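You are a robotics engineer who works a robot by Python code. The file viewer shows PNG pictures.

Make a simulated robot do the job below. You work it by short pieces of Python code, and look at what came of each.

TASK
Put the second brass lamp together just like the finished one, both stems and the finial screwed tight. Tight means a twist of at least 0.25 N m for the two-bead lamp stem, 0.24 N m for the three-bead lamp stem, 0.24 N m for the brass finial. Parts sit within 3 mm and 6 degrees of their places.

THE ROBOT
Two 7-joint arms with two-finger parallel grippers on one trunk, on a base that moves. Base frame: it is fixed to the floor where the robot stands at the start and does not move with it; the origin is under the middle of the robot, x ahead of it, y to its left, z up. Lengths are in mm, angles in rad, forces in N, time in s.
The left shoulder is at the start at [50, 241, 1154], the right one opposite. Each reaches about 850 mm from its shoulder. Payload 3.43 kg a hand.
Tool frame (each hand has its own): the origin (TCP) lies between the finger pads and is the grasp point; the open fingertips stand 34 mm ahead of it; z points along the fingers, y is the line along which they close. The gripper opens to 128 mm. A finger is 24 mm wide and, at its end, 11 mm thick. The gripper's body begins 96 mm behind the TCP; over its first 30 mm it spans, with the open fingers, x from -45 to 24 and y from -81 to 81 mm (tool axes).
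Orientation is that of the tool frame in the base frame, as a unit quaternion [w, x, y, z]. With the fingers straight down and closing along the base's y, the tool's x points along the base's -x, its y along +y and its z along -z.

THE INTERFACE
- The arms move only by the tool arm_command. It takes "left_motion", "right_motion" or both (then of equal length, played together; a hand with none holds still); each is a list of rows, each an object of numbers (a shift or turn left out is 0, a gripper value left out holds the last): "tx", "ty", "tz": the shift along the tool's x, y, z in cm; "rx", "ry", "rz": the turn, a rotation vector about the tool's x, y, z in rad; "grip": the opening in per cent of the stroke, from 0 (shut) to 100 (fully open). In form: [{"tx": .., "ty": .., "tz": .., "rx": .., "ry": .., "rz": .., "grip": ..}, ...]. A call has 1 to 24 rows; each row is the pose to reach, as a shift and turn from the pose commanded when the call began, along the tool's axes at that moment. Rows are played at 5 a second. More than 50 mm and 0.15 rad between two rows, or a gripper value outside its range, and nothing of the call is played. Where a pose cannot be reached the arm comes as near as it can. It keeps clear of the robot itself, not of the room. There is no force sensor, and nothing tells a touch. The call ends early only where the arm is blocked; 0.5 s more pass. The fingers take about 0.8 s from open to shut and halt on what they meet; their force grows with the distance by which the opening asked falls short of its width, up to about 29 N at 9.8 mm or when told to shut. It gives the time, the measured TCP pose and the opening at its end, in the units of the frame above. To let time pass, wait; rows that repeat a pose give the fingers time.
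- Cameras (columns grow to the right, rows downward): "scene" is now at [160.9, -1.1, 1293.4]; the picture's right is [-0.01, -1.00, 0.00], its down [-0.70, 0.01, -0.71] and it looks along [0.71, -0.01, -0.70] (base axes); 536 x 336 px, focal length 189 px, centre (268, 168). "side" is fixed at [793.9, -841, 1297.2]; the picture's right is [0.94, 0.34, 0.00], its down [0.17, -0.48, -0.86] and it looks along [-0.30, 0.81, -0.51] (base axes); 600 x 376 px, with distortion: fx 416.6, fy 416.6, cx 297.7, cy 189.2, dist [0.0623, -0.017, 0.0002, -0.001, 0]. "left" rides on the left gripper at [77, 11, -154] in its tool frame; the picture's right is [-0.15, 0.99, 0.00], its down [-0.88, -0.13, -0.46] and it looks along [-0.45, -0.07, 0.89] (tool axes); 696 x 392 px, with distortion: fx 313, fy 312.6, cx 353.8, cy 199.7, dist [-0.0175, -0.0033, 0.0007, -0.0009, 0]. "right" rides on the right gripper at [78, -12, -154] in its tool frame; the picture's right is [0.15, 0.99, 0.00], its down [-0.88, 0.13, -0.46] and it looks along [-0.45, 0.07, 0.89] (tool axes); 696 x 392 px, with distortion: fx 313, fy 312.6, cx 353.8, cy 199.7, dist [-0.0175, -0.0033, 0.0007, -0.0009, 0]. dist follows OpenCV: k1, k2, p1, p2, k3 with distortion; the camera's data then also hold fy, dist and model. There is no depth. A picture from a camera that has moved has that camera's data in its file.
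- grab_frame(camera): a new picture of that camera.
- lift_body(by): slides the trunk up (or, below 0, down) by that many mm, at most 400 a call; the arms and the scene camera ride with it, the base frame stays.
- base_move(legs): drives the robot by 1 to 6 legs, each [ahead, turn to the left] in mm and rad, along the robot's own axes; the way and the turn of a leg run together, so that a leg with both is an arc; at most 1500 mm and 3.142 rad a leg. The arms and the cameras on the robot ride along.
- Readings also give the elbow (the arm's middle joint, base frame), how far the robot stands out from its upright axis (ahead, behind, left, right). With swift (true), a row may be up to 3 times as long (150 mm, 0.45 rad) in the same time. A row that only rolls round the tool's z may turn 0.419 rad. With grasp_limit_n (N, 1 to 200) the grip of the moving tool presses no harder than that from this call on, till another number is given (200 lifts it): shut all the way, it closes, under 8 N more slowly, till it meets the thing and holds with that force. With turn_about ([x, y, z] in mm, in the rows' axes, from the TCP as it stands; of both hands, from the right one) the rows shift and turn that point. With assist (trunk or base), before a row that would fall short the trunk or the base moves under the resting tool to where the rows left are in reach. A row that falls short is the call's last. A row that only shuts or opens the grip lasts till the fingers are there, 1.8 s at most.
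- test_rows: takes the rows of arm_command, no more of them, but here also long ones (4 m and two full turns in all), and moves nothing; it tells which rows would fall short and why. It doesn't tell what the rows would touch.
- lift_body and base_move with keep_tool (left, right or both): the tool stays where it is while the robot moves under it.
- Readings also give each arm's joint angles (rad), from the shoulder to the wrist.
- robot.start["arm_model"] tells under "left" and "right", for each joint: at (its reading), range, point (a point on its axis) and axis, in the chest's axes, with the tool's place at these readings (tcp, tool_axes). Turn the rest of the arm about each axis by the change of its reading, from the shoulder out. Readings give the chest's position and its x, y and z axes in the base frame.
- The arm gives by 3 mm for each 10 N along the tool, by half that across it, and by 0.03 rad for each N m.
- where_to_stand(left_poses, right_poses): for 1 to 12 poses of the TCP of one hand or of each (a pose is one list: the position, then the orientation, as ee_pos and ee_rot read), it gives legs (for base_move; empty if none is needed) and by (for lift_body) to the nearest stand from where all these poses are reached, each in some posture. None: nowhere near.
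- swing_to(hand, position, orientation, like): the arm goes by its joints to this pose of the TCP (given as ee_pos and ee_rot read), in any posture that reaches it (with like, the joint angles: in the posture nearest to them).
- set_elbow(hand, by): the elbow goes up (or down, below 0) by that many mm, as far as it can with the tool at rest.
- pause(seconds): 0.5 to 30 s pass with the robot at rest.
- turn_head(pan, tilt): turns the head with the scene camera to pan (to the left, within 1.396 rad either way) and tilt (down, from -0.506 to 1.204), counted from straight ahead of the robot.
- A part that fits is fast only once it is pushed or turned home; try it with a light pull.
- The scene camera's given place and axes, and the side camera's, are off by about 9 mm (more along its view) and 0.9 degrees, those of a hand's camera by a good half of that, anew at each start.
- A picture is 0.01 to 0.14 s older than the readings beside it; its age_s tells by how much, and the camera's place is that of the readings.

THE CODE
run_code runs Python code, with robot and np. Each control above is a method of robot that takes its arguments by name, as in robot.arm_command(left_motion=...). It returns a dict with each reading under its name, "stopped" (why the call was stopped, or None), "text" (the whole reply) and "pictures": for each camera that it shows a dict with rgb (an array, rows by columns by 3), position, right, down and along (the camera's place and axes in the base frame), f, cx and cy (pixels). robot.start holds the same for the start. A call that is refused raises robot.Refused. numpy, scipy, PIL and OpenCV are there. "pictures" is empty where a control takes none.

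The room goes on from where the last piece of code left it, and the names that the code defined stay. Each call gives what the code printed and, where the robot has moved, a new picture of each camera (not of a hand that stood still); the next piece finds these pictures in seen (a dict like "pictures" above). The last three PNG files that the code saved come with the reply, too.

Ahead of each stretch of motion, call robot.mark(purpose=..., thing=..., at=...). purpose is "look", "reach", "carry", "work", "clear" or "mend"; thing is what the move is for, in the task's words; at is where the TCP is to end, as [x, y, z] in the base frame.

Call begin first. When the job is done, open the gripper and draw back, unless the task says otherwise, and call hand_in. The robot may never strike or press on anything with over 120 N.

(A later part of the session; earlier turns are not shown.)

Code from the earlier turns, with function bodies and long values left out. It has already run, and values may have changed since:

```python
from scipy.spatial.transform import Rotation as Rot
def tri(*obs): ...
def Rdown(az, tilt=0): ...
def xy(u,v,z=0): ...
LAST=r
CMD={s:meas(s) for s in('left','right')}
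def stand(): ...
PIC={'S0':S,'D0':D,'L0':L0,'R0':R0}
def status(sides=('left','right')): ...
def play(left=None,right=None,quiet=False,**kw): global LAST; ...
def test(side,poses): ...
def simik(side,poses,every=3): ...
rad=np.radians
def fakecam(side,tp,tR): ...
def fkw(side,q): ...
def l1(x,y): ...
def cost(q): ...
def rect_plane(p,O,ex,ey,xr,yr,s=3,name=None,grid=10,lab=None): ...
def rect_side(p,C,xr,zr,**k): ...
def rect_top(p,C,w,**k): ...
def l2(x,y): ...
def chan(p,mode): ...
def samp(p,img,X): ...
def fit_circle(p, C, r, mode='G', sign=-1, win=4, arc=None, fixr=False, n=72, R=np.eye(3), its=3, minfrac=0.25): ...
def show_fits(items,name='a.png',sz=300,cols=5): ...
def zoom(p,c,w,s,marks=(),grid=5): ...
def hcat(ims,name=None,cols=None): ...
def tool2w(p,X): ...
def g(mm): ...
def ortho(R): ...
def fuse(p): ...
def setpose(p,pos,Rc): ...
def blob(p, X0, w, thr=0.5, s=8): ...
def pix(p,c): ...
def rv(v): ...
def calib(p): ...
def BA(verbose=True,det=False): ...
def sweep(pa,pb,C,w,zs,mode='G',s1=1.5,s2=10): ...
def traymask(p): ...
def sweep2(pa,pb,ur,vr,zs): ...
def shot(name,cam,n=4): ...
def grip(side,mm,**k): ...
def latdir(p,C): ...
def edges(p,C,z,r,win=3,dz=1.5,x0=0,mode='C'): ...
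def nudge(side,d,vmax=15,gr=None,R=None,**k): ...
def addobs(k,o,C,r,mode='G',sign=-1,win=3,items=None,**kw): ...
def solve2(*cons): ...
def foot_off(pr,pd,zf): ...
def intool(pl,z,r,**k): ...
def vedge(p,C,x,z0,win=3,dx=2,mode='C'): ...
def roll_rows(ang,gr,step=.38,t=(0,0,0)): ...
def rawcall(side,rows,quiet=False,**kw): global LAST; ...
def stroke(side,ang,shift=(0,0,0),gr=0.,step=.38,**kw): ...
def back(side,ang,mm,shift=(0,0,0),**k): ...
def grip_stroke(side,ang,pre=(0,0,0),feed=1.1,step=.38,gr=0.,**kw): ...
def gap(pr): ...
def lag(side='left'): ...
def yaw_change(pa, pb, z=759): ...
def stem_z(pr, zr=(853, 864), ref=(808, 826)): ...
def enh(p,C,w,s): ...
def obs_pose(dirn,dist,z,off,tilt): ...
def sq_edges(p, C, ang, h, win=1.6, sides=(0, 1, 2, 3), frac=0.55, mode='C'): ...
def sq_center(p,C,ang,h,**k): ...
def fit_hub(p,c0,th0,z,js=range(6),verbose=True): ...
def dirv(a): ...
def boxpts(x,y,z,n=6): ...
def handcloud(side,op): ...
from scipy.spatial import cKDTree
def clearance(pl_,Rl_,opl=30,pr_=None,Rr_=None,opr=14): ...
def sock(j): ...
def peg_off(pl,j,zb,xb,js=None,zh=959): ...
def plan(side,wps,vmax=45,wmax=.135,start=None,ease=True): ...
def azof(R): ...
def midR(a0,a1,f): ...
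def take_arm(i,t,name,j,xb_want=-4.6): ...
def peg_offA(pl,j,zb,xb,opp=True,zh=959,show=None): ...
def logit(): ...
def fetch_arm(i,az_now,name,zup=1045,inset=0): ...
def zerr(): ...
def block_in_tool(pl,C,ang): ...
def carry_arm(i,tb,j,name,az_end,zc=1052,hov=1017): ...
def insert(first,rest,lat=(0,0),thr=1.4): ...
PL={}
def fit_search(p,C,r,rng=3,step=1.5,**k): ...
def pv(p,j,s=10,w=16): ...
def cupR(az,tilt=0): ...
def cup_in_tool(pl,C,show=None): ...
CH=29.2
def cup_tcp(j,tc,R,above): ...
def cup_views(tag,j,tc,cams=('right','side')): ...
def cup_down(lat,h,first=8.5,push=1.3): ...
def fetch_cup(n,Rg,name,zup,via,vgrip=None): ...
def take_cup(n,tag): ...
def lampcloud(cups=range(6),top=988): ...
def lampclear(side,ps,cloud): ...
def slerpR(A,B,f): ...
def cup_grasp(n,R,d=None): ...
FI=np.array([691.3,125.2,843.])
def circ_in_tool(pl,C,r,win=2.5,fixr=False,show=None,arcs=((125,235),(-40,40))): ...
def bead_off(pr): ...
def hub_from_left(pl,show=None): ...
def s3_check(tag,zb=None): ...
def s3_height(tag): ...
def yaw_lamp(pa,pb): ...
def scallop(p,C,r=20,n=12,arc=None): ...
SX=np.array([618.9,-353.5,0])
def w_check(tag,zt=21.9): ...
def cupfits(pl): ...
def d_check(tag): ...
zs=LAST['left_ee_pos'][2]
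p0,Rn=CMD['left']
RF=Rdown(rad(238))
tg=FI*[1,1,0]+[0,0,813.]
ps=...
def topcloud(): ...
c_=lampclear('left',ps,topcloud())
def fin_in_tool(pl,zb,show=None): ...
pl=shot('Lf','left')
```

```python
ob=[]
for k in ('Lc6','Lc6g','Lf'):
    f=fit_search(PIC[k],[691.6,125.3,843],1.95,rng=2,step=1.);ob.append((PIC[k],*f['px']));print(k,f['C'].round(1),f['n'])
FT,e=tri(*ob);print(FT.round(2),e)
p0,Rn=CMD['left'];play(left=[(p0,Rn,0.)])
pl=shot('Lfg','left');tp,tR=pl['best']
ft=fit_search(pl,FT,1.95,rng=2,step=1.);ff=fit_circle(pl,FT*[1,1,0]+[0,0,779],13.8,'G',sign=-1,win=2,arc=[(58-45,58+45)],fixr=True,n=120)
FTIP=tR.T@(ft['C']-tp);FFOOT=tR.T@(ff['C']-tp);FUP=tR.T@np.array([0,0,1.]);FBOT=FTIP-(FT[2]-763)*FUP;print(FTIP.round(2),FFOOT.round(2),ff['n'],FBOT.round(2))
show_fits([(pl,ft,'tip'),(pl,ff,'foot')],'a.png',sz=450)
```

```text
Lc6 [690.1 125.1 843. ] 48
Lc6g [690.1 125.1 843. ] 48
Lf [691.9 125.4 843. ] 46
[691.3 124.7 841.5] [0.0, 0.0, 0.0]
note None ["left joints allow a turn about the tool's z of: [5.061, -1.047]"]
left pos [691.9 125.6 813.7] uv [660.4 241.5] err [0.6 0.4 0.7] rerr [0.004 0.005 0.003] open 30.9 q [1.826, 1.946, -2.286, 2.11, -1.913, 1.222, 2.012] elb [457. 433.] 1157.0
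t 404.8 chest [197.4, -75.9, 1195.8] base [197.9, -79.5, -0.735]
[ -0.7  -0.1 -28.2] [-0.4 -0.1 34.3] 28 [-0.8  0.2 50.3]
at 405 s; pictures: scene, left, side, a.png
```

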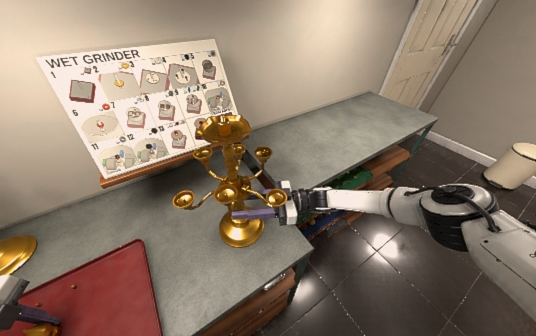

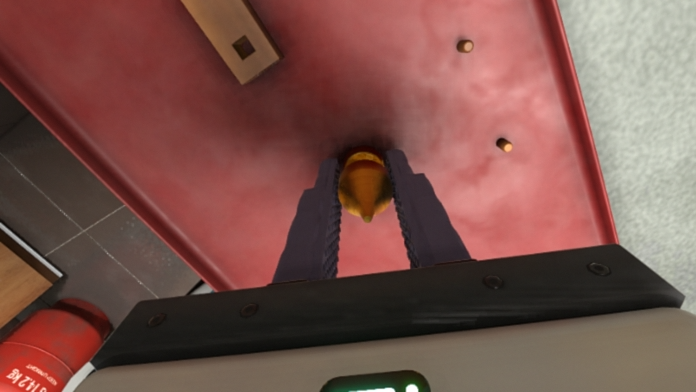

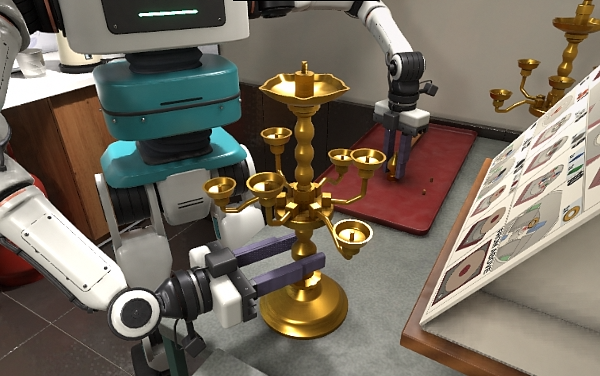

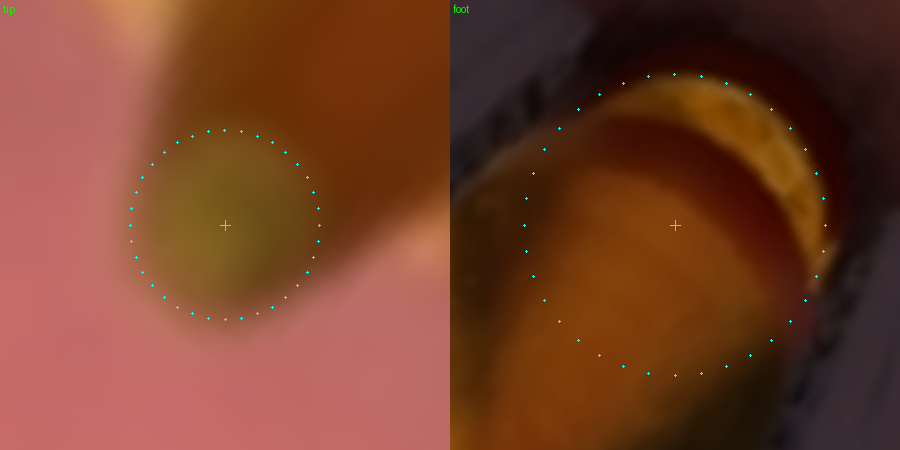

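```python
FBOT=np.array([-.6,.1,50.3]);p0,Rn=CMD['left'];tg=SX+[-.3,-.4,1170.5]-Rn@FBOT
ps=plan('left',[(p0+[0,0,20],None,None,9),(p0+[0,0,55],None,None,30),(xy(675,110,1000),None,None),(xy(672,-125,1222),None,None),(tg+[0,0,13],None,None,36),(tg+[0,0,6],None,None,8),(tg,None,None,3.5)],vmax=44)
test('left',ps);simik('left',ps,4)
T=cKDTree(topcloud());fc=np.array([[14*np.cos(a),14*np.sin(a),50.3] for a in np.linspace(0,6.28,24)]+[[0,0,50.3]])
print([int(T.query(fc@R.T+p)[0].min()) for p,R,_ in ps])
```

```text
23 rows; every row is in reach
0 [659 241] 817 0.0 [ 1.83  1.96 -2.27  2.12 -1.91  1.24  2.01] [454 434] 1157
4 [663 210] 898 0.0 [ 1.88  1.94 -2.04  2.24 -1.77  1.5   2.08] [461 432] 1158
8 [674  90] 1018 0.0 [ 2.05  1.48 -1.85  2.23 -1.42  1.7   2.49] [579 372] 1212
12 [673 -33] 1135 0.0 [ 2.16  0.97 -1.71  1.92 -1.14  1.79  2.72] [645 256] 1299
16 [ 671 -161] 1225 0.0 [ 2.21  0.48 -1.66  1.39 -1.05  1.87  2.71] [640 120] 1362
20 [ 669 -242] 1224 0.0 [ 2.16  0.21 -1.68  1.06 -1.07  1.86  2.64] [620  37] 1364
22 [ 669 -242] 1220 0.0 [ 2.16  0.22 -1.68  1.08 -1.07  1.86  2.65] [621  38] 1363
[387, 383, 378, 367, 327, 287, 249, 211, 176, 143, 118, 105, 108, 109, 75, 54, 36, 31, 16, 12, 8, 6, 5]
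at 405 s; pictures: scene, side
```

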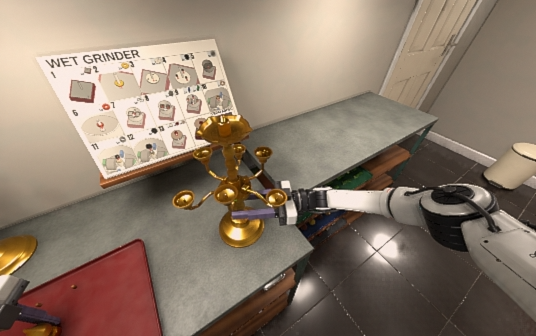

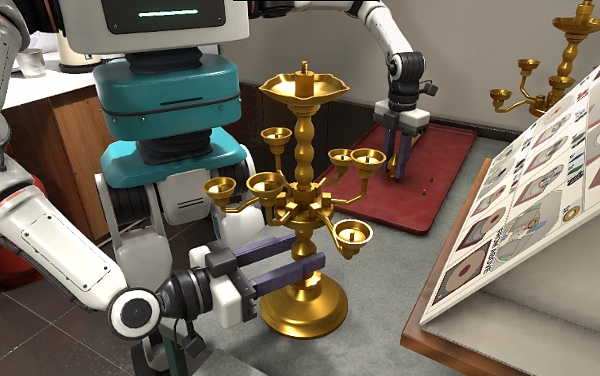

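```python
robot.mark(purpose='carry',thing='brass finial onto the stud',at=(tg-[0,0,12]).tolist())
play(left=ps);status(('right',))
pr=shot('Rf','right');tb_=bead_off(pr)
def f_check(tag):
    pl=shot('L'+tag,'left');pd=shot('D'+tag,'side');tp,tR=pl['best'];az=np.degrees(azof(tR))
    ft=fit_search(pl,tp+tR@FTIP,1.95,rng=1,step=1.);print('tip in tool',(tR.T@(ft['C']-tp)).round(2))
    B=tp+tR@FBOT;print('bottom-SX',(B-SX).round(2))
    fd=fit_circle(pl,SX+[0,0,1153],12,'C',win=2,arc=[(az+180-55,az+180+55)],fixr=True,n=120)
    if fd: print(' boss',(fd['C']-SX).round(2),fd['n'],fd['tot'])
    for k,f in cupfits(pl).items(): print(' cup',k,(f['C']-PL[k]-[0,0,CH]).round(2),f['n'])
    print('D foot',np.round(edges(pd,SX,B[2]+4,14,win=3,dz=1.5),2),'boss',np.round(edges(pd,SX,1147,12,win=2.5,dz=3),2))
    hcat([rect_side(pd,SX,(-40,40),(1130,1220),s=8,grid=5),rect_top(pl,SX+[0,0,1140],65,s=5.5,grid=5)],'a.png');return pl,pd
pl,pd=f_check('fh')
```

```text
note None ["left joints allow a turn about the tool's z of: [5.585, -0.698]"]
left pos [ 617.9 -353.8 1219.5] uv [ 669.1 -243.5] err [-0.9 -0.5 -1.3] rerr [0.004 0.005 0.003] open 30.9 q [2.253, 0.199, -1.873, 1.077, -0.915, 1.77, 2.592] elb [607.  41.] 1388.0
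t 409.8 chest [197.6, -76.1, 1195.4] base [197.9, -79.5, -0.735]
right pos [ 606.7 -367.9  873.7] uv [ 660.5 -259.3] err [-0.4 -1.5  0.1] rerr [ 0.001  0.003 -0.004] open 52.0 q [1.196, 0.274, -2.093, 0.908, -2.644, -1.079, -2.37] elb [ 322. -476.] 1075.5
t 409.8 chest [197.6, -76.1, 1195.4] base [197.9, -79.5, -0.735]
bead -0.35 19.95 in tool [ 0.2 -0.  18.4]
tip in tool [ -0.8  -0.  -28.2]
bottom-SX [  -0.5   -1.6 1169.3]
 boss [  -0.    -1.3 1153. ] 35 37
 cup 0 [ 0.9 -0.3  0. ] 46
 cup 1 [0.5 1.3 0. ] 45
 cup 2 [-1.1  0.4  0. ] 52
 cup 5 [ 0.2 -1.4  0. ] 50
D foot [-1.4 12.8] boss [-0.2 12. ]
at 410 s; pictures: scene, left, side, a.png
```

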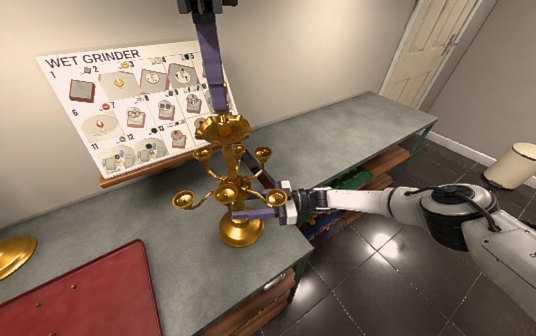

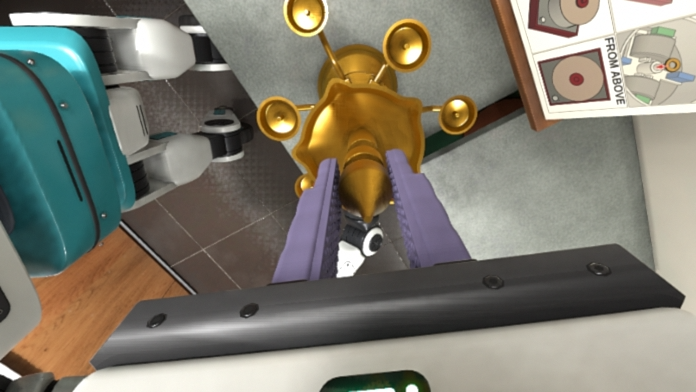

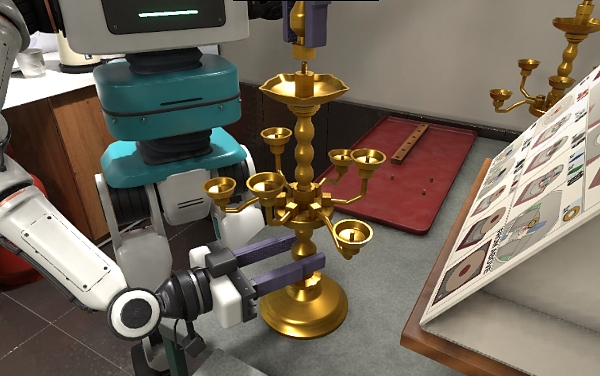

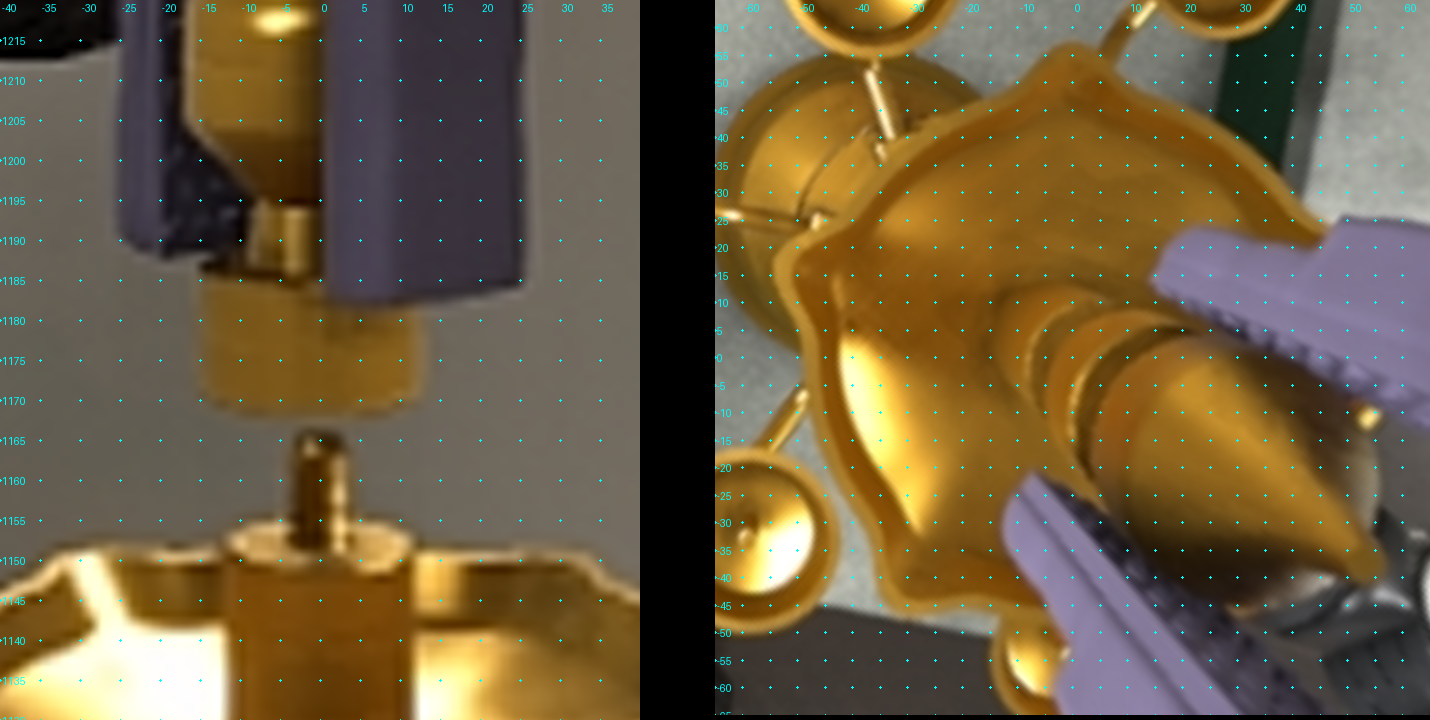

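```python
pR,RR_=CMD['right'];robot.mark(purpose='work',thing='hold the lamp by its two-bead stem',at=pR.tolist())
play(right=[(pR,RR_,0.)],grasp_limit_n=200)
robot.mark(purpose='carry',thing='brass finial onto the stud',at=(tg-[0,0,12]).tolist())
nudge('left',[0.55,0.4,-1.5],vmax=1.3)
pl,pd=f_check('fi')
```

```text
note None ["right joints allow a turn about the tool's z of: [5.411, -0.698]"]
right pos [ 606.8 -367.9  873.6] uv [ 660.6 -259.2] err [-0.3 -1.5  0. ] rerr [-0.     0.003 -0.003] open 38.9 q [1.196, 0.274, -2.093, 0.906, -2.646, -1.08, -2.37] elb [ 322. -476.] 1075.5
t 411.0 chest [197.5, -76.0, 1195.4] base [197.9, -79.5, -0.735]
note None ["left joints allow a turn about the tool's z of: [5.585, -0.698]"]
left pos [ 620.4 -354.9 1218.2] uv [ 671.8 -244.1] err [ 1.  -2.  -1.1] rerr [0.004 0.005 0.003] open 30.9 q [2.25, 0.199, -1.874, 1.075, -0.916, 1.768, 2.588] elb [606.  42.] 1382.7
t 411.7 chest [197.6, -76.0, 1195.4] base [197.9, -79.5, -0.735]
tip in tool [ -0.7   0.  -28.2]
bottom-SX [   0.9   -2.2 1168. ]
 boss [  -0.2   -1.9 1153. ] 37 37
 cup 0 [-0.1 -0.7  0. ] 45
 cup 1 [0.5 1.1 0. ] 44
 cup 2 [-1.3  0.   0. ] 53
 cup 5 [ 0.6 -2.3  0. ] 45
D foot [ 0.3 13.2] boss [-0.2 12. ]
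at 412 s; pictures: scene, right, side, a.png
```

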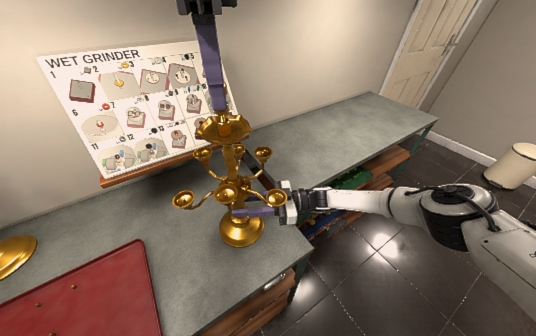

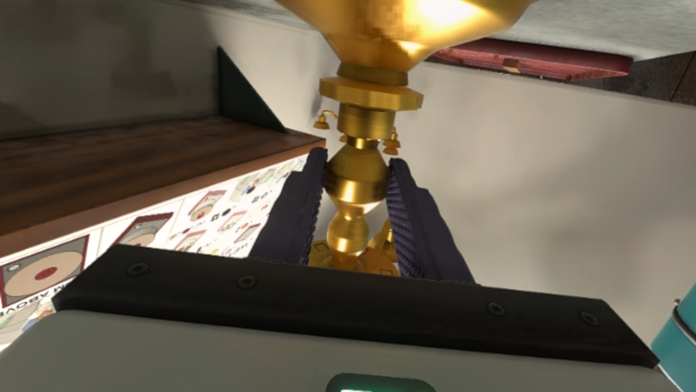

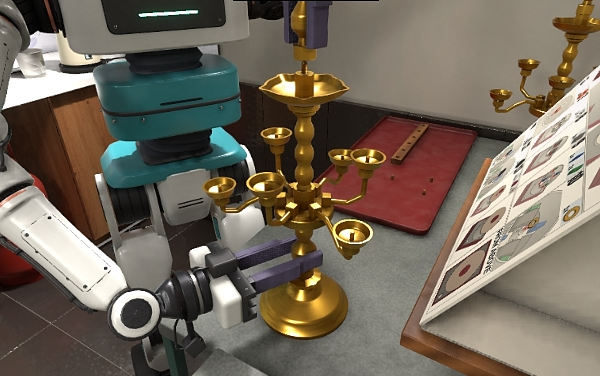

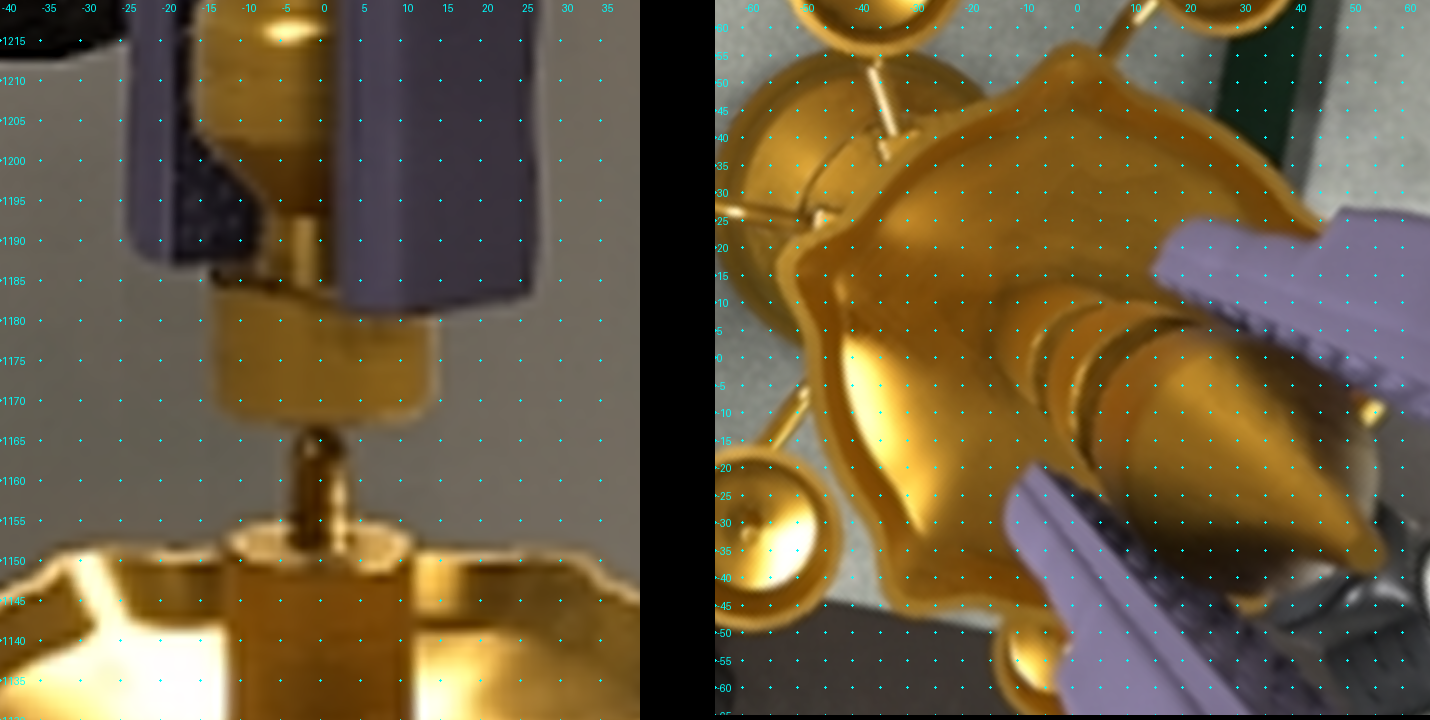

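```python
p0,Rn=CMD['left'];z0=zerr();zs=LAST['left_ee_pos'][2];l=np.array([-0.3,0.5,0])
play(left=[(p0+l+[0,0,dz],Rn,0.) for dz in (-.7,-2,-4,-6,-7.7)]);print(z0,zerr(),LAST['left_ee_pos'][2]-zs)
if zs-LAST['left_ee_pos'][2]>5.8:
    nudge('left',[0,0,-(11.5-(zs-LAST['left_ee_pos'][2]))-1.5],vmax=2.5);print(zerr(),LAST['left_ee_pos'][2]-zs)
pl,pd=f_check('fj')
```

```text
note None ["left joints allow a turn about the tool's z of: [5.585, -0.698]"]
left pos [ 619.8 -351.9 1210.7] uv [ 670.7 -241.3] err [ 0.7  0.5 -0.9] rerr [0.001 0.003 0.003] open 30.9 q [2.246, 0.22, -1.876, 1.115, -0.92, 1.745, 2.604] elb [613.  45.] 1383.3
t 412.9 chest [197.5, -76.2, 1195.4] base [197.9, -79.5, -0.735]
-1.099999999999909 -0.8999999999998636 -7.5
note None ["left joints allow a turn about the tool's z of: [5.585, -0.698]"]
left pos [ 618.7 -352.1 1206.7] uv [ 669.6 -241.7] err [-0.4  0.3  0.6] rerr [0.004 0.005 0.001] open 31.4 q [2.239, 0.222, -1.878, 1.127, -0.923, 1.735, 2.608] elb [613.  46.] 1383.5
t 414.0 chest [197.3, -76.3, 1195.4] base [197.9, -79.5, -0.735]
0.6000000000001364 -11.5
tip in tool [ -1.   -0.2 -28.2]
bottom-SX [   0.1    0.1 1156.2]
 boss [   0.6    1.4 1153. ] 18 37
 cup 0 [ 0.6 -0.1  0. ] 57
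 cup 1 [1.  1.7 0. ] 45
 cup 2 [-1.1  0.9  0. ] 55
 cup 5 [ 0.6 -1.5  0. ] 52
D foot [-0.1 12.8] boss [-0.2 11.9]
at 414 s; pictures: scene, left, side, a.png
```

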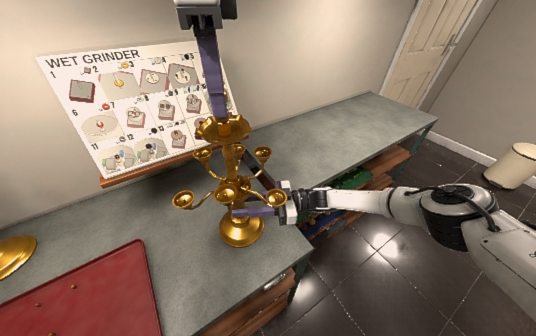

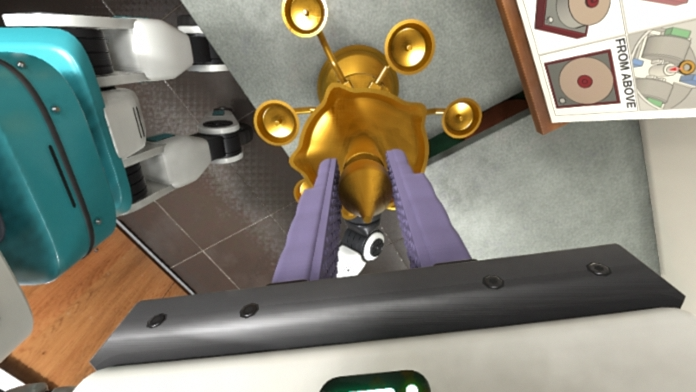

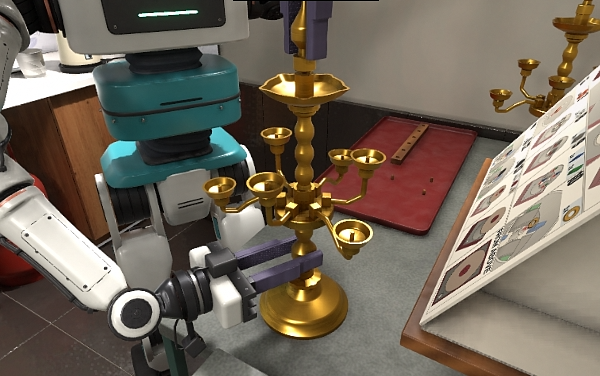

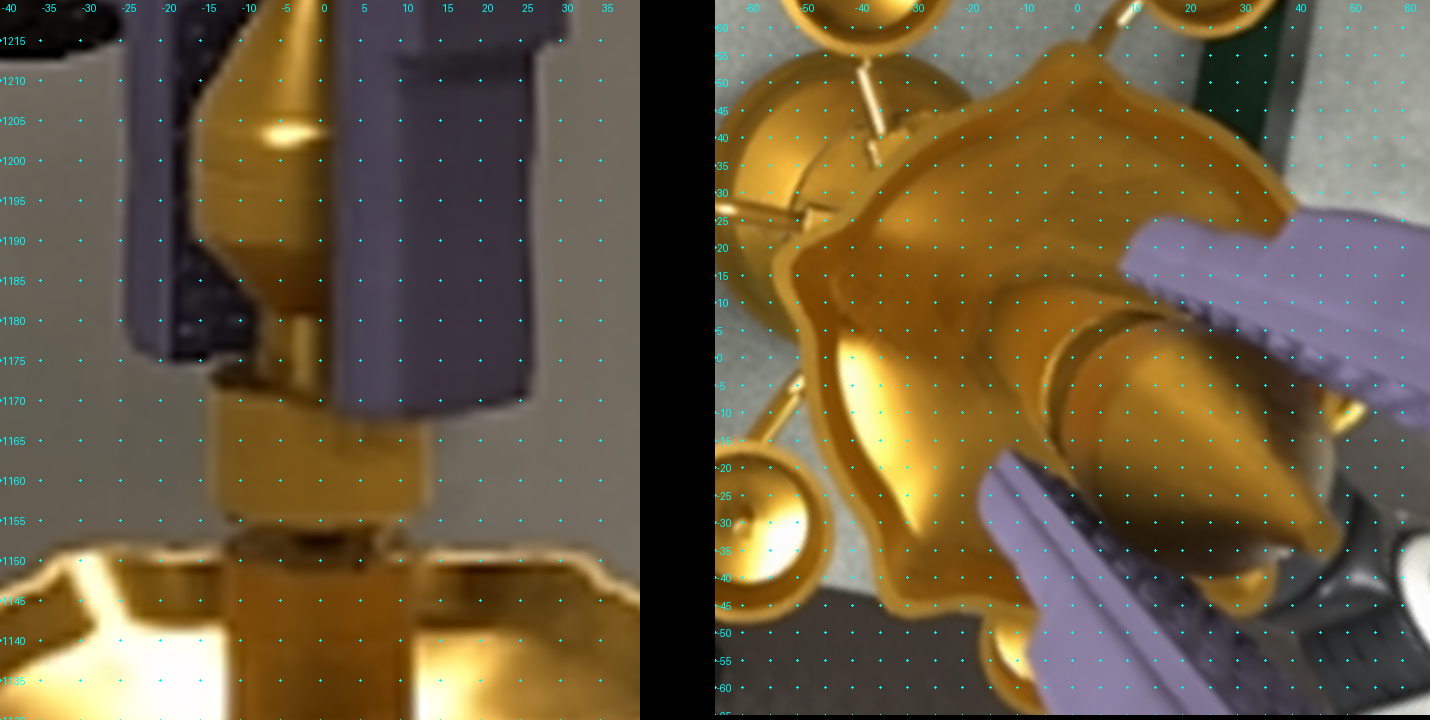

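```python
r=robot.test_rows(left_motion=roll_rows(5.3,0.,.38,(0,0,.1)));print(r['text'])
def fin_height(tag,ref='Dfj'):
    pd=shot('D'+tag,'side');out=[];zs=np.arange(1145,1180,.1)
    for P_ in (PIC[ref],pd):
        e=latdir(P_,SX);xs=np.arange(-9,1,.25);X=SX+xs[None,:,None]*e+zs[:,None,None]*np.array([0,0,1.])
        out.append(samp(P_,P_['rgb'][...,0].astype(np.float32),X)[0].mean(1))
    hcat([rect_side(PIC[ref],SX,(-30,30),(1135,1240),s=7,grid=5),rect_side(pd,SX,(-30,30),(1135,1240),s=7,grid=5)],'a.png')
    print('foot front edge',[round(float(zs[20:130][np.gradient(o)[20:130].argmax()]),1) for o in out]);return pd
if 'every row' in r['text']:
    robot.mark(purpose='work',thing='screw the brass finial tight',at=(SX+[0,0,1202]).tolist())
    stroke('left',5.3,shift=(0,0,-1.0));print('lag',lag());pd=fin_height('fk')
```

```text
every row is in reach
note None ["left joints allow a turn about the tool's z of: [0.349, -5.934]"]
left pos [ 618.4 -352.5 1204.6] uv [ 669.4 -242.1] err [-0.7 -0.1 -0.5] rerr [ 0.     0.004 -0.002] open 30.8 q [2.086, 0.25, -1.592, 1.131, -1.148, 1.871, -2.609] elb [633.  43.] 1343.0
right pos [ 606.8 -367.9  873.6] uv [ 660.6 -259.2] err [-0.3 -1.5  0. ] rerr [ 0.002  0.004 -0.003] open 38.9 q [1.199, 0.278, -2.093, 0.915, -2.644, -1.075, -2.368] elb [ 320. -476.] 1074.6
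t 417.7 chest [194.9, -76.5, 1194.6] base [198.0, -79.5, -0.735]
lag -0.0016
foot front edge [1154.0, 1153.2]
at 418 s; pictures: scene, left, side, a.png
```

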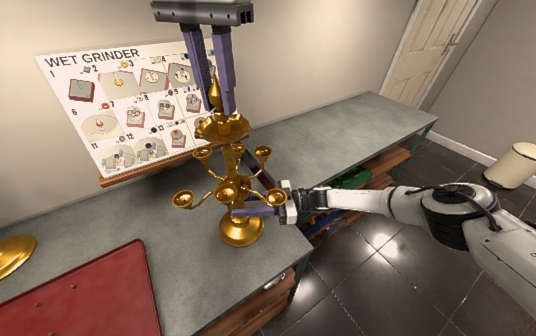

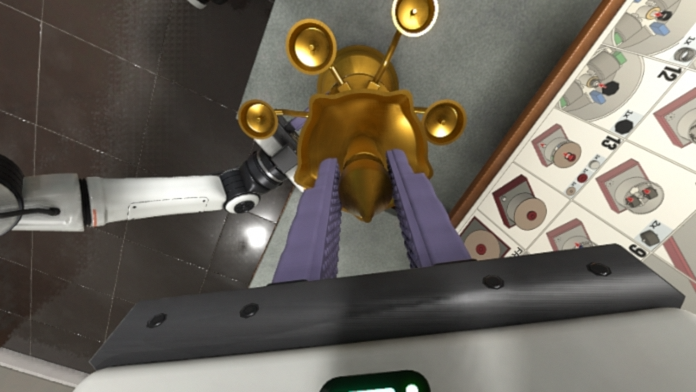

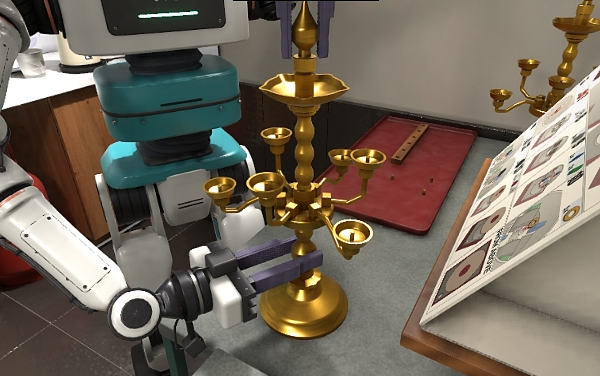

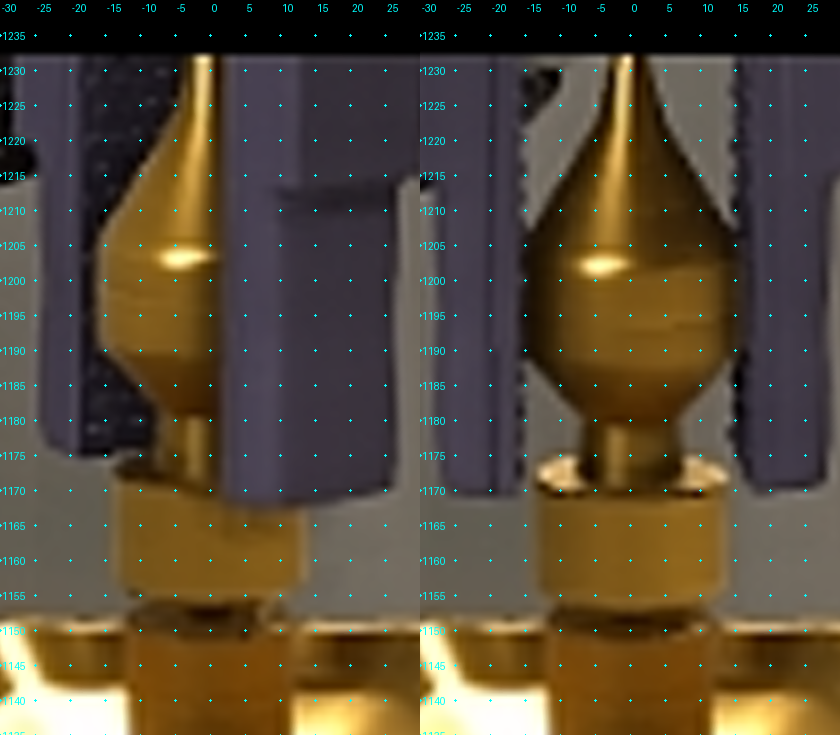

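```python
def fin_shift(pd,ref='Dfk'):
    zs=np.arange(1160,1228,.1);out=[]
    for P_ in (PIC[ref],pd):
        e=latdir(P_,SX);xs=np.arange(-10,10,.5);X=SX+xs[None,:,None]*e+zs[:,None,None]*np.array([0,0,1.])
        out.append(np.gradient(samp(P_,P_['rgb'].astype(np.float32).sum(2),X)[0],axis=0))
    sh=np.arange(-60,15);er=[np.mean((out[0][80:600]-out[1][80+s:600+s])**2) for s in sh];print('finial went',round(sh[np.argmin(er)]*.1,1),'since the first stroke')
def fin_centre(tag,ztip):
    pl=shot('L'+tag,'left');tp,tR=pl['best'];ft=fit_search(pl,SX+[0,-.5,ztip],1.95,rng=3,step=1.);t=tR.T@(ft['C']-tp);print('tip in tool',t.round(2),ft['n']);return t
zt=1233.9
for i,tag in enumerate(('fl','fm')):
    back('left',5.3,43,quiet=True);t=fin_centre(tag+'0',zt)
    if np.hypot(t[0],t[1])>2.2: print('OFF');break
    grip_stroke('left',5.3,feed=1.0);print('lag',lag());pd=fin_height(tag);fin_shift(pd);zt-=1.05
```

```text
tip in tool [ -1.8  -0.4 -28.3] 40
note None ["left joints allow a turn about the tool's z of: [0.349, -5.934]"]
left pos [ 617.9 -351.  1204.3] uv [ 668.6 -240.7] err [-1.2  1.4  0.2] rerr [ 0.006  0.006 -0.002] open 31.1 q [2.084, 0.248, -1.595, 1.131, -1.147, 1.871, -2.613] elb [631.  41.] 1345.0
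right pos [ 606.8 -367.9  873.7] uv [ 660.6 -259.2] err [-0.3 -1.5  0.1] rerr [ 0.001  0.005 -0.001] open 38.9 q [1.199, 0.276, -2.093, 0.911, -2.644, -1.079, -2.368] elb [ 318. -478.] 1074.2
t 426.0 chest [195.9, -75.6, 1195.2] base [198.0, -79.5, -0.735]
lag -0.0016
foot front edge [1154.0, 1152.1]
finial went -1.1 since the first stroke
tip in tool [ -0.5   0.2 -29. ] 42
note None ["left joints allow a turn about the tool's z of: [0.349, -5.934]"]
left pos [ 618.1 -351.9 1204.3] uv [ 669.  -241.6] err [-1.   0.5  1.2] rerr [ 0.     0.004 -0.004] open 31.0 q [2.077, 0.253, -1.587, 1.138, -1.155, 1.869, -2.609] elb [636.  43.] 1342.6
right pos [ 606.8 -367.9  873.7] uv [ 660.6 -259.2] err [-0.3 -1.5  0.1] rerr [ 0.001  0.003 -0.002] open 38.9 q [1.196, 0.272, -2.093, 0.906, -2.644, -1.08, -2.368] elb [ 320. -477.] 1075.3
t 434.4 chest [196.3, -76.0, 1196.0] base [197.9, -79.5, -0.735]
lag -0.0044
foot front edge [1154.0, 1151.0]
finial went -2.2 since the first stroke
at 434 s; pictures: scene, side, a.png
```

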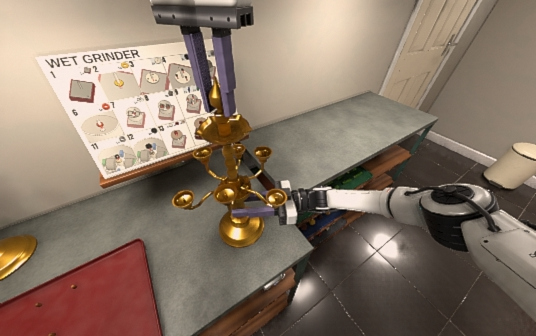

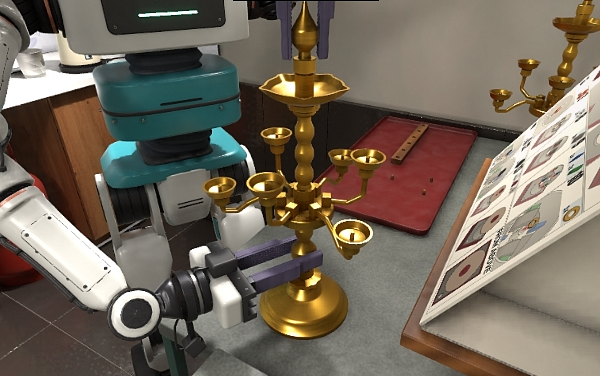

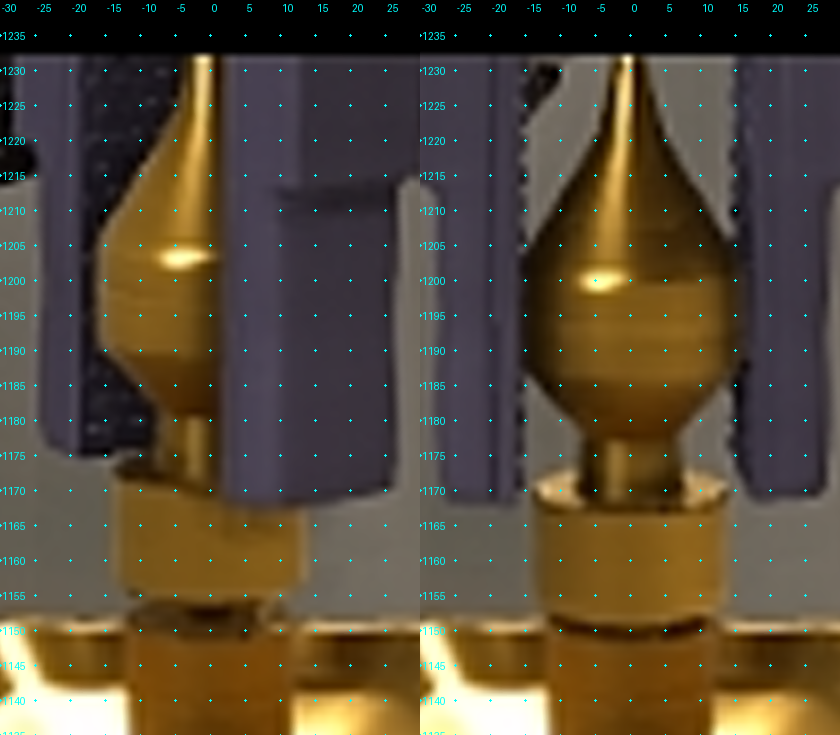

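```python
back('left',5.3,43,quiet=True);t=fin_centre('fn0',zt)
if np.hypot(t[0],t[1])<2.2:
    grip_stroke('left',5.3,feed=1.0);print('lag',lag());pd=fin_height('fn');fin_shift(pd);zt-=1.05
```

```text
tip in tool [ -1.5  -0.5 -28.6] 41
note None ["left joints allow a turn about the tool's z of: [0.349, -5.934]"]
left pos [ 618.4 -351.9 1200.9] uv [ 669.3 -241.5] err [-0.7  0.5 -1.2] rerr [ 0.004  0.002 -0.004] open 30.6 q [2.082, 0.253, -1.602, 1.145, -1.147, 1.859, -2.608] elb [632.  41.] 1347.7
right pos [ 606.8 -367.9  873.7] uv [ 660.6 -259.2] err [-0.3 -1.5  0.1] rerr [ 0.001  0.003 -0.002] open 38.9 q [1.197, 0.274, -2.093, 0.908, -2.644, -1.08, -2.368] elb [ 319. -477.] 1078.9
t 442.7 chest [197.5, -75.9, 1195.4] base [198.0, -79.4, -0.735]
lag -0.0044
foot front edge [1154.0, 1149.9]
finial went -3.3 since the first stroke
at 443 s; pictures: scene, side, a.png
```

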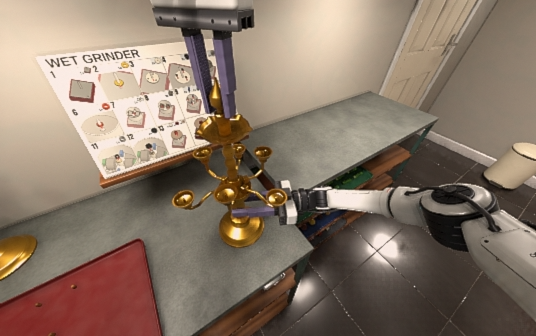

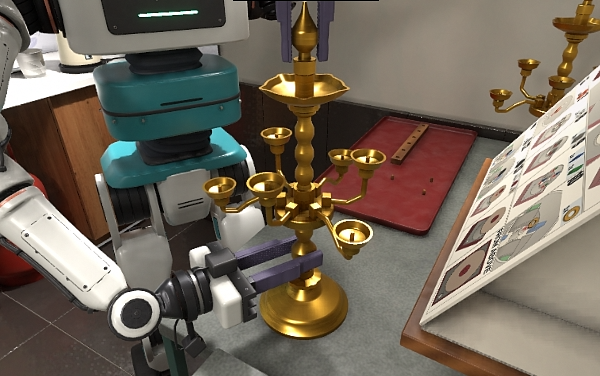

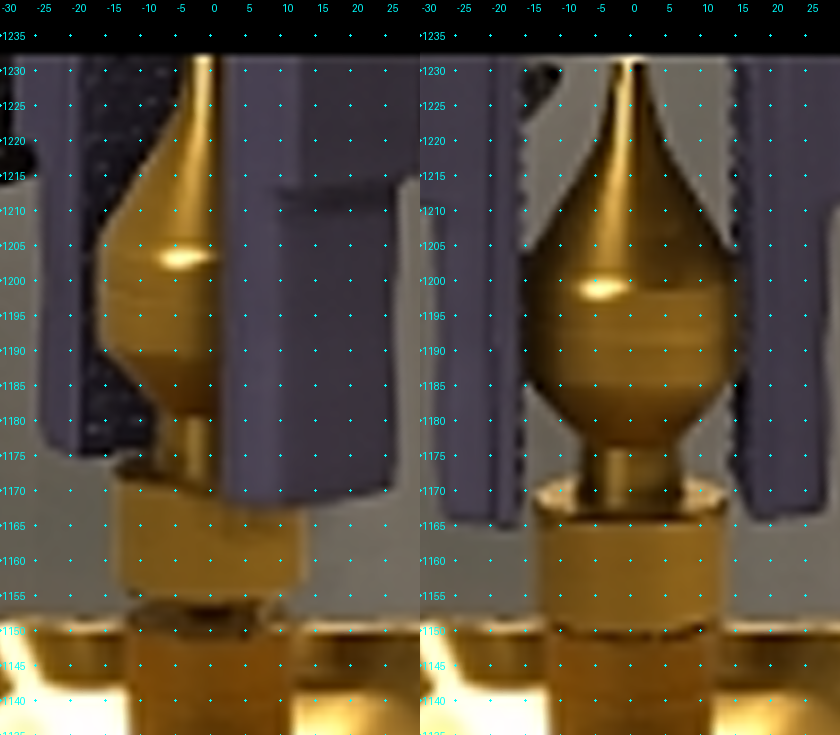

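```python
back('left',5.3,43,quiet=True);t=fin_centre('fo0',zt)
if np.hypot(t[0],t[1])<2.2:
    grip_stroke('left',4.3,feed=0.7,step=.33);print('lag',lag());pd=fin_height('fo');fin_shift(pd)
```

```text
tip in tool [ -1.4   1.3 -27.6] 37
note None ["left joints allow a turn about the tool's z of: [1.396, -4.887]"]
left pos [ 617.2 -353.4 1201.9] uv [ 668.3 -243.2] err [-1.9 -1.   0.5] rerr [-0.002  0.002 -0.   ] open 31.0 q [2.075, 0.253, -1.585, 1.145, -1.159, 1.864, -1.602] elb [635.  41.] 1342.6
right pos [ 606.8 -367.9  873.6] uv [ 660.6 -259.2] err [-0.3 -1.5  0. ] rerr [ 0.002  0.002 -0.001] open 38.9 q [1.197, 0.274, -2.093, 0.908, -2.644, -1.079, -2.368] elb [ 322. -479.] 1076.4
t 450.8 chest [196.8, -76.5, 1195.4] base [197.9, -79.4, -0.735]
lag -0.0001
foot front edge [1154.0, 1149.7]
finial went -2.1 since the first stroke
at 451 s; pictures: scene, left, side, a.png
```

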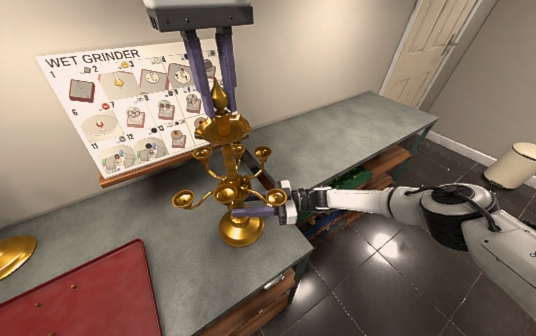

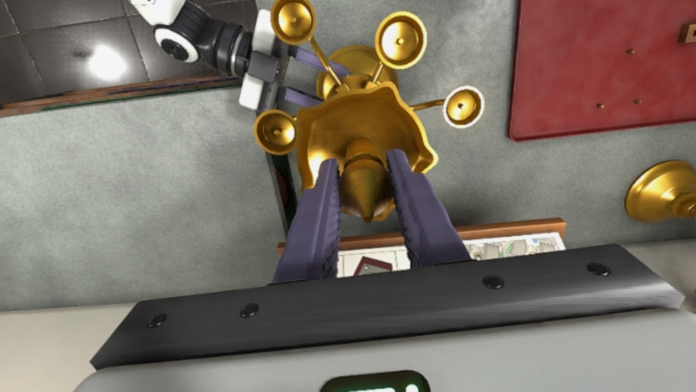

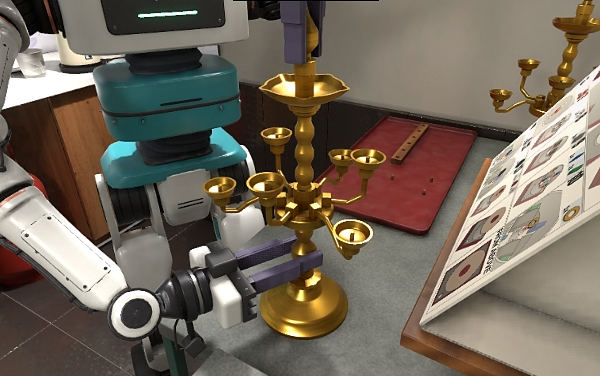

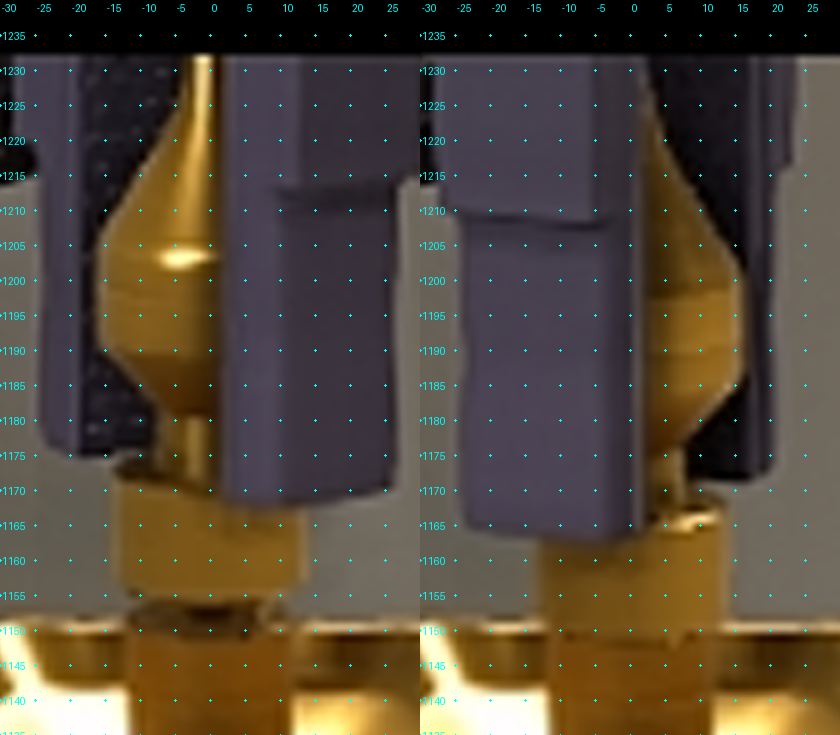

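```python
stroke('left',1.0,step=.15);print('lag',lag());pd=fin_height('fp');fin_shift(pd)
pa=shot('Lfp','left',8);print('camera yaw lag',Rot.from_matrix(pa['best'][1]@CMD['left'][1].T).as_rotvec()[2])
```

```text
note None ["left joints allow a turn about the tool's z of: [0.349, -5.934]"]
left pos [ 620.  -352.6 1202.9] uv [ 671.  -241.9] err [ 0.9 -0.2  1.5] rerr [-0.001  0.003  0.006] open 31.0 q [2.089, 0.251, -1.614, 1.141, -1.14, 1.85, -2.604] elb [634.  41.] 1345.5
right pos [ 606.7 -367.8  873.7] uv [ 660.5 -259.2] err [-0.4 -1.4  0.1] rerr [ 0.001  0.003 -0.008] open 38.9 q [1.196, 0.278, -2.091, 0.915, -2.642, -1.072, -2.374] elb [ 316. -480.] 1074.6
t 452.7 chest [196.9, -76.0, 1194.8] base [198.0, -79.5, -0.735]
lag 0.0056
foot front edge [1154.0, 1149.6]
finial went -4.1 since the first stroke
camera yaw lag 0.006538266362903183
at 453 s; pictures: scene, left, side, a.png
```

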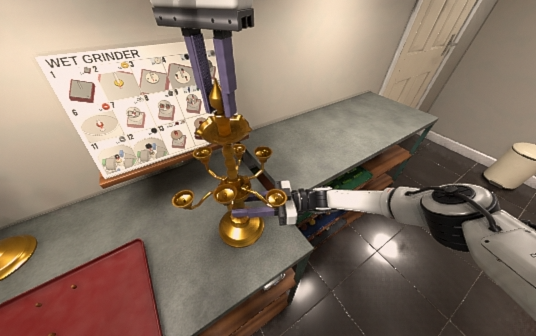

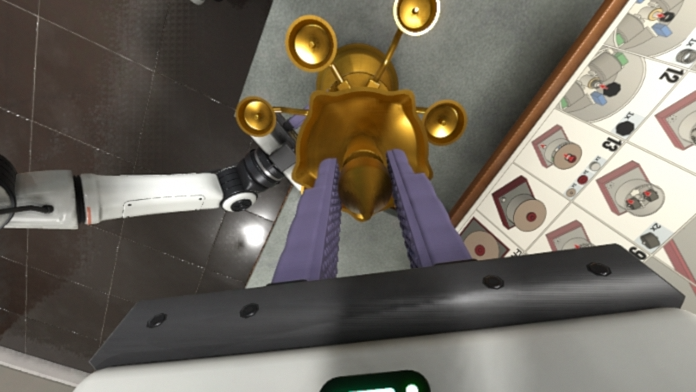

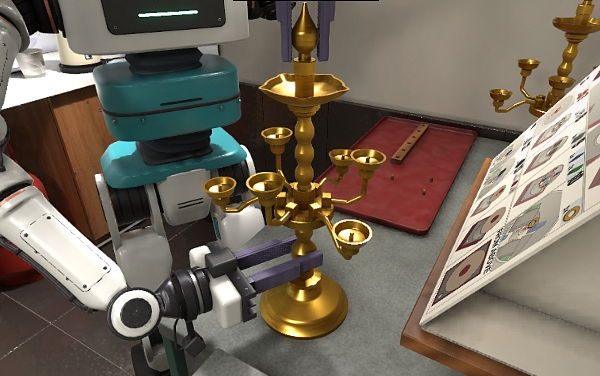

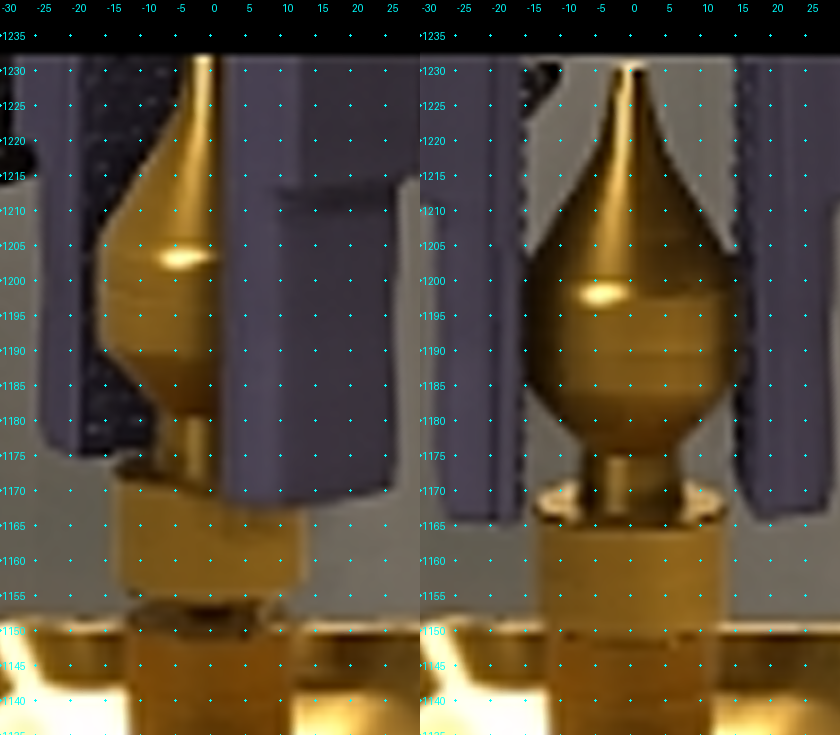

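```python
grip('left',43)
pb=shot('Lfq','left',8);dy=yaw_change(pa,pb);print('twist',-dy/.03,'lag',lag());yaw_lamp(pa,pb)
pd=shot('Dfq','side')
for k in (0,2,3,4,5):
    print(k,[np.round(fit_circle(PIC[n],PL[k]+[0,0,CH],24.3,'C',win=3,fixr=True)['C']-PL[k]-[0,0,CH],1)[:2].tolist() for n in ('Dfj','Dfn','Dfo','Dfp','Dfq')])
```

```text
note None ["left joints allow a turn about the tool's z of: [0.349, -5.934]"]
left pos [ 619.9 -351.9 1201.1] uv [ 670.8 -241.3] err [ 0.8  0.5 -0.3] rerr [-0.001  0.003  0.003] open 42.6 q [2.089, 0.253, -1.614, 1.141, -1.14, 1.852, -2.609] elb [635.  44.] 1346.0
t 453.7 chest [197.1, -75.6, 1194.8] base [198.0, -79.4, -0.735]
pts 51 shift [0.3  2.12 0.12] rot [-0.0002 -0.0005 -0.0055] med 0.060427092717844744
twist 0.1846715612549541 lag 0.0028
0 [-0.8 -0.8  0. ] 96 94
1 [1.2 1.4 0. ] 40 40
2 [-0.8 -1.6  0. ] 57 51
3 [-0.2 -1.9  0. ] 92 95
lamp seems turned by 0.0034 twist 0.11
0 [[1.2, 1.3], [1.8, 1.5], [1.9, 1.6], [1.8, 0.7], [1.8, 1.3]]
2 [[-0.9, 1.0], [-1.1, 1.4], [-1.0, 1.5], [-1.4, 2.5], [-1.7, 2.6]]
3 [[-2.6, 1.0], [-2.5, 1.0], [-2.5, 1.1], [1.2, 2.4], [1.2, 2.3]]
4 [[-0.5, 0.6], [-0.2, 0.9], [-0.4, 0.7], [-1.2, 0.8], [-1.2, 0.7]]
5 [[1.3, -0.3], [1.4, -0.4], [1.4, -0.4], [0.6, -0.8], [0.6, -0.8]]
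at 454 s; pictures: scene, left, side
```

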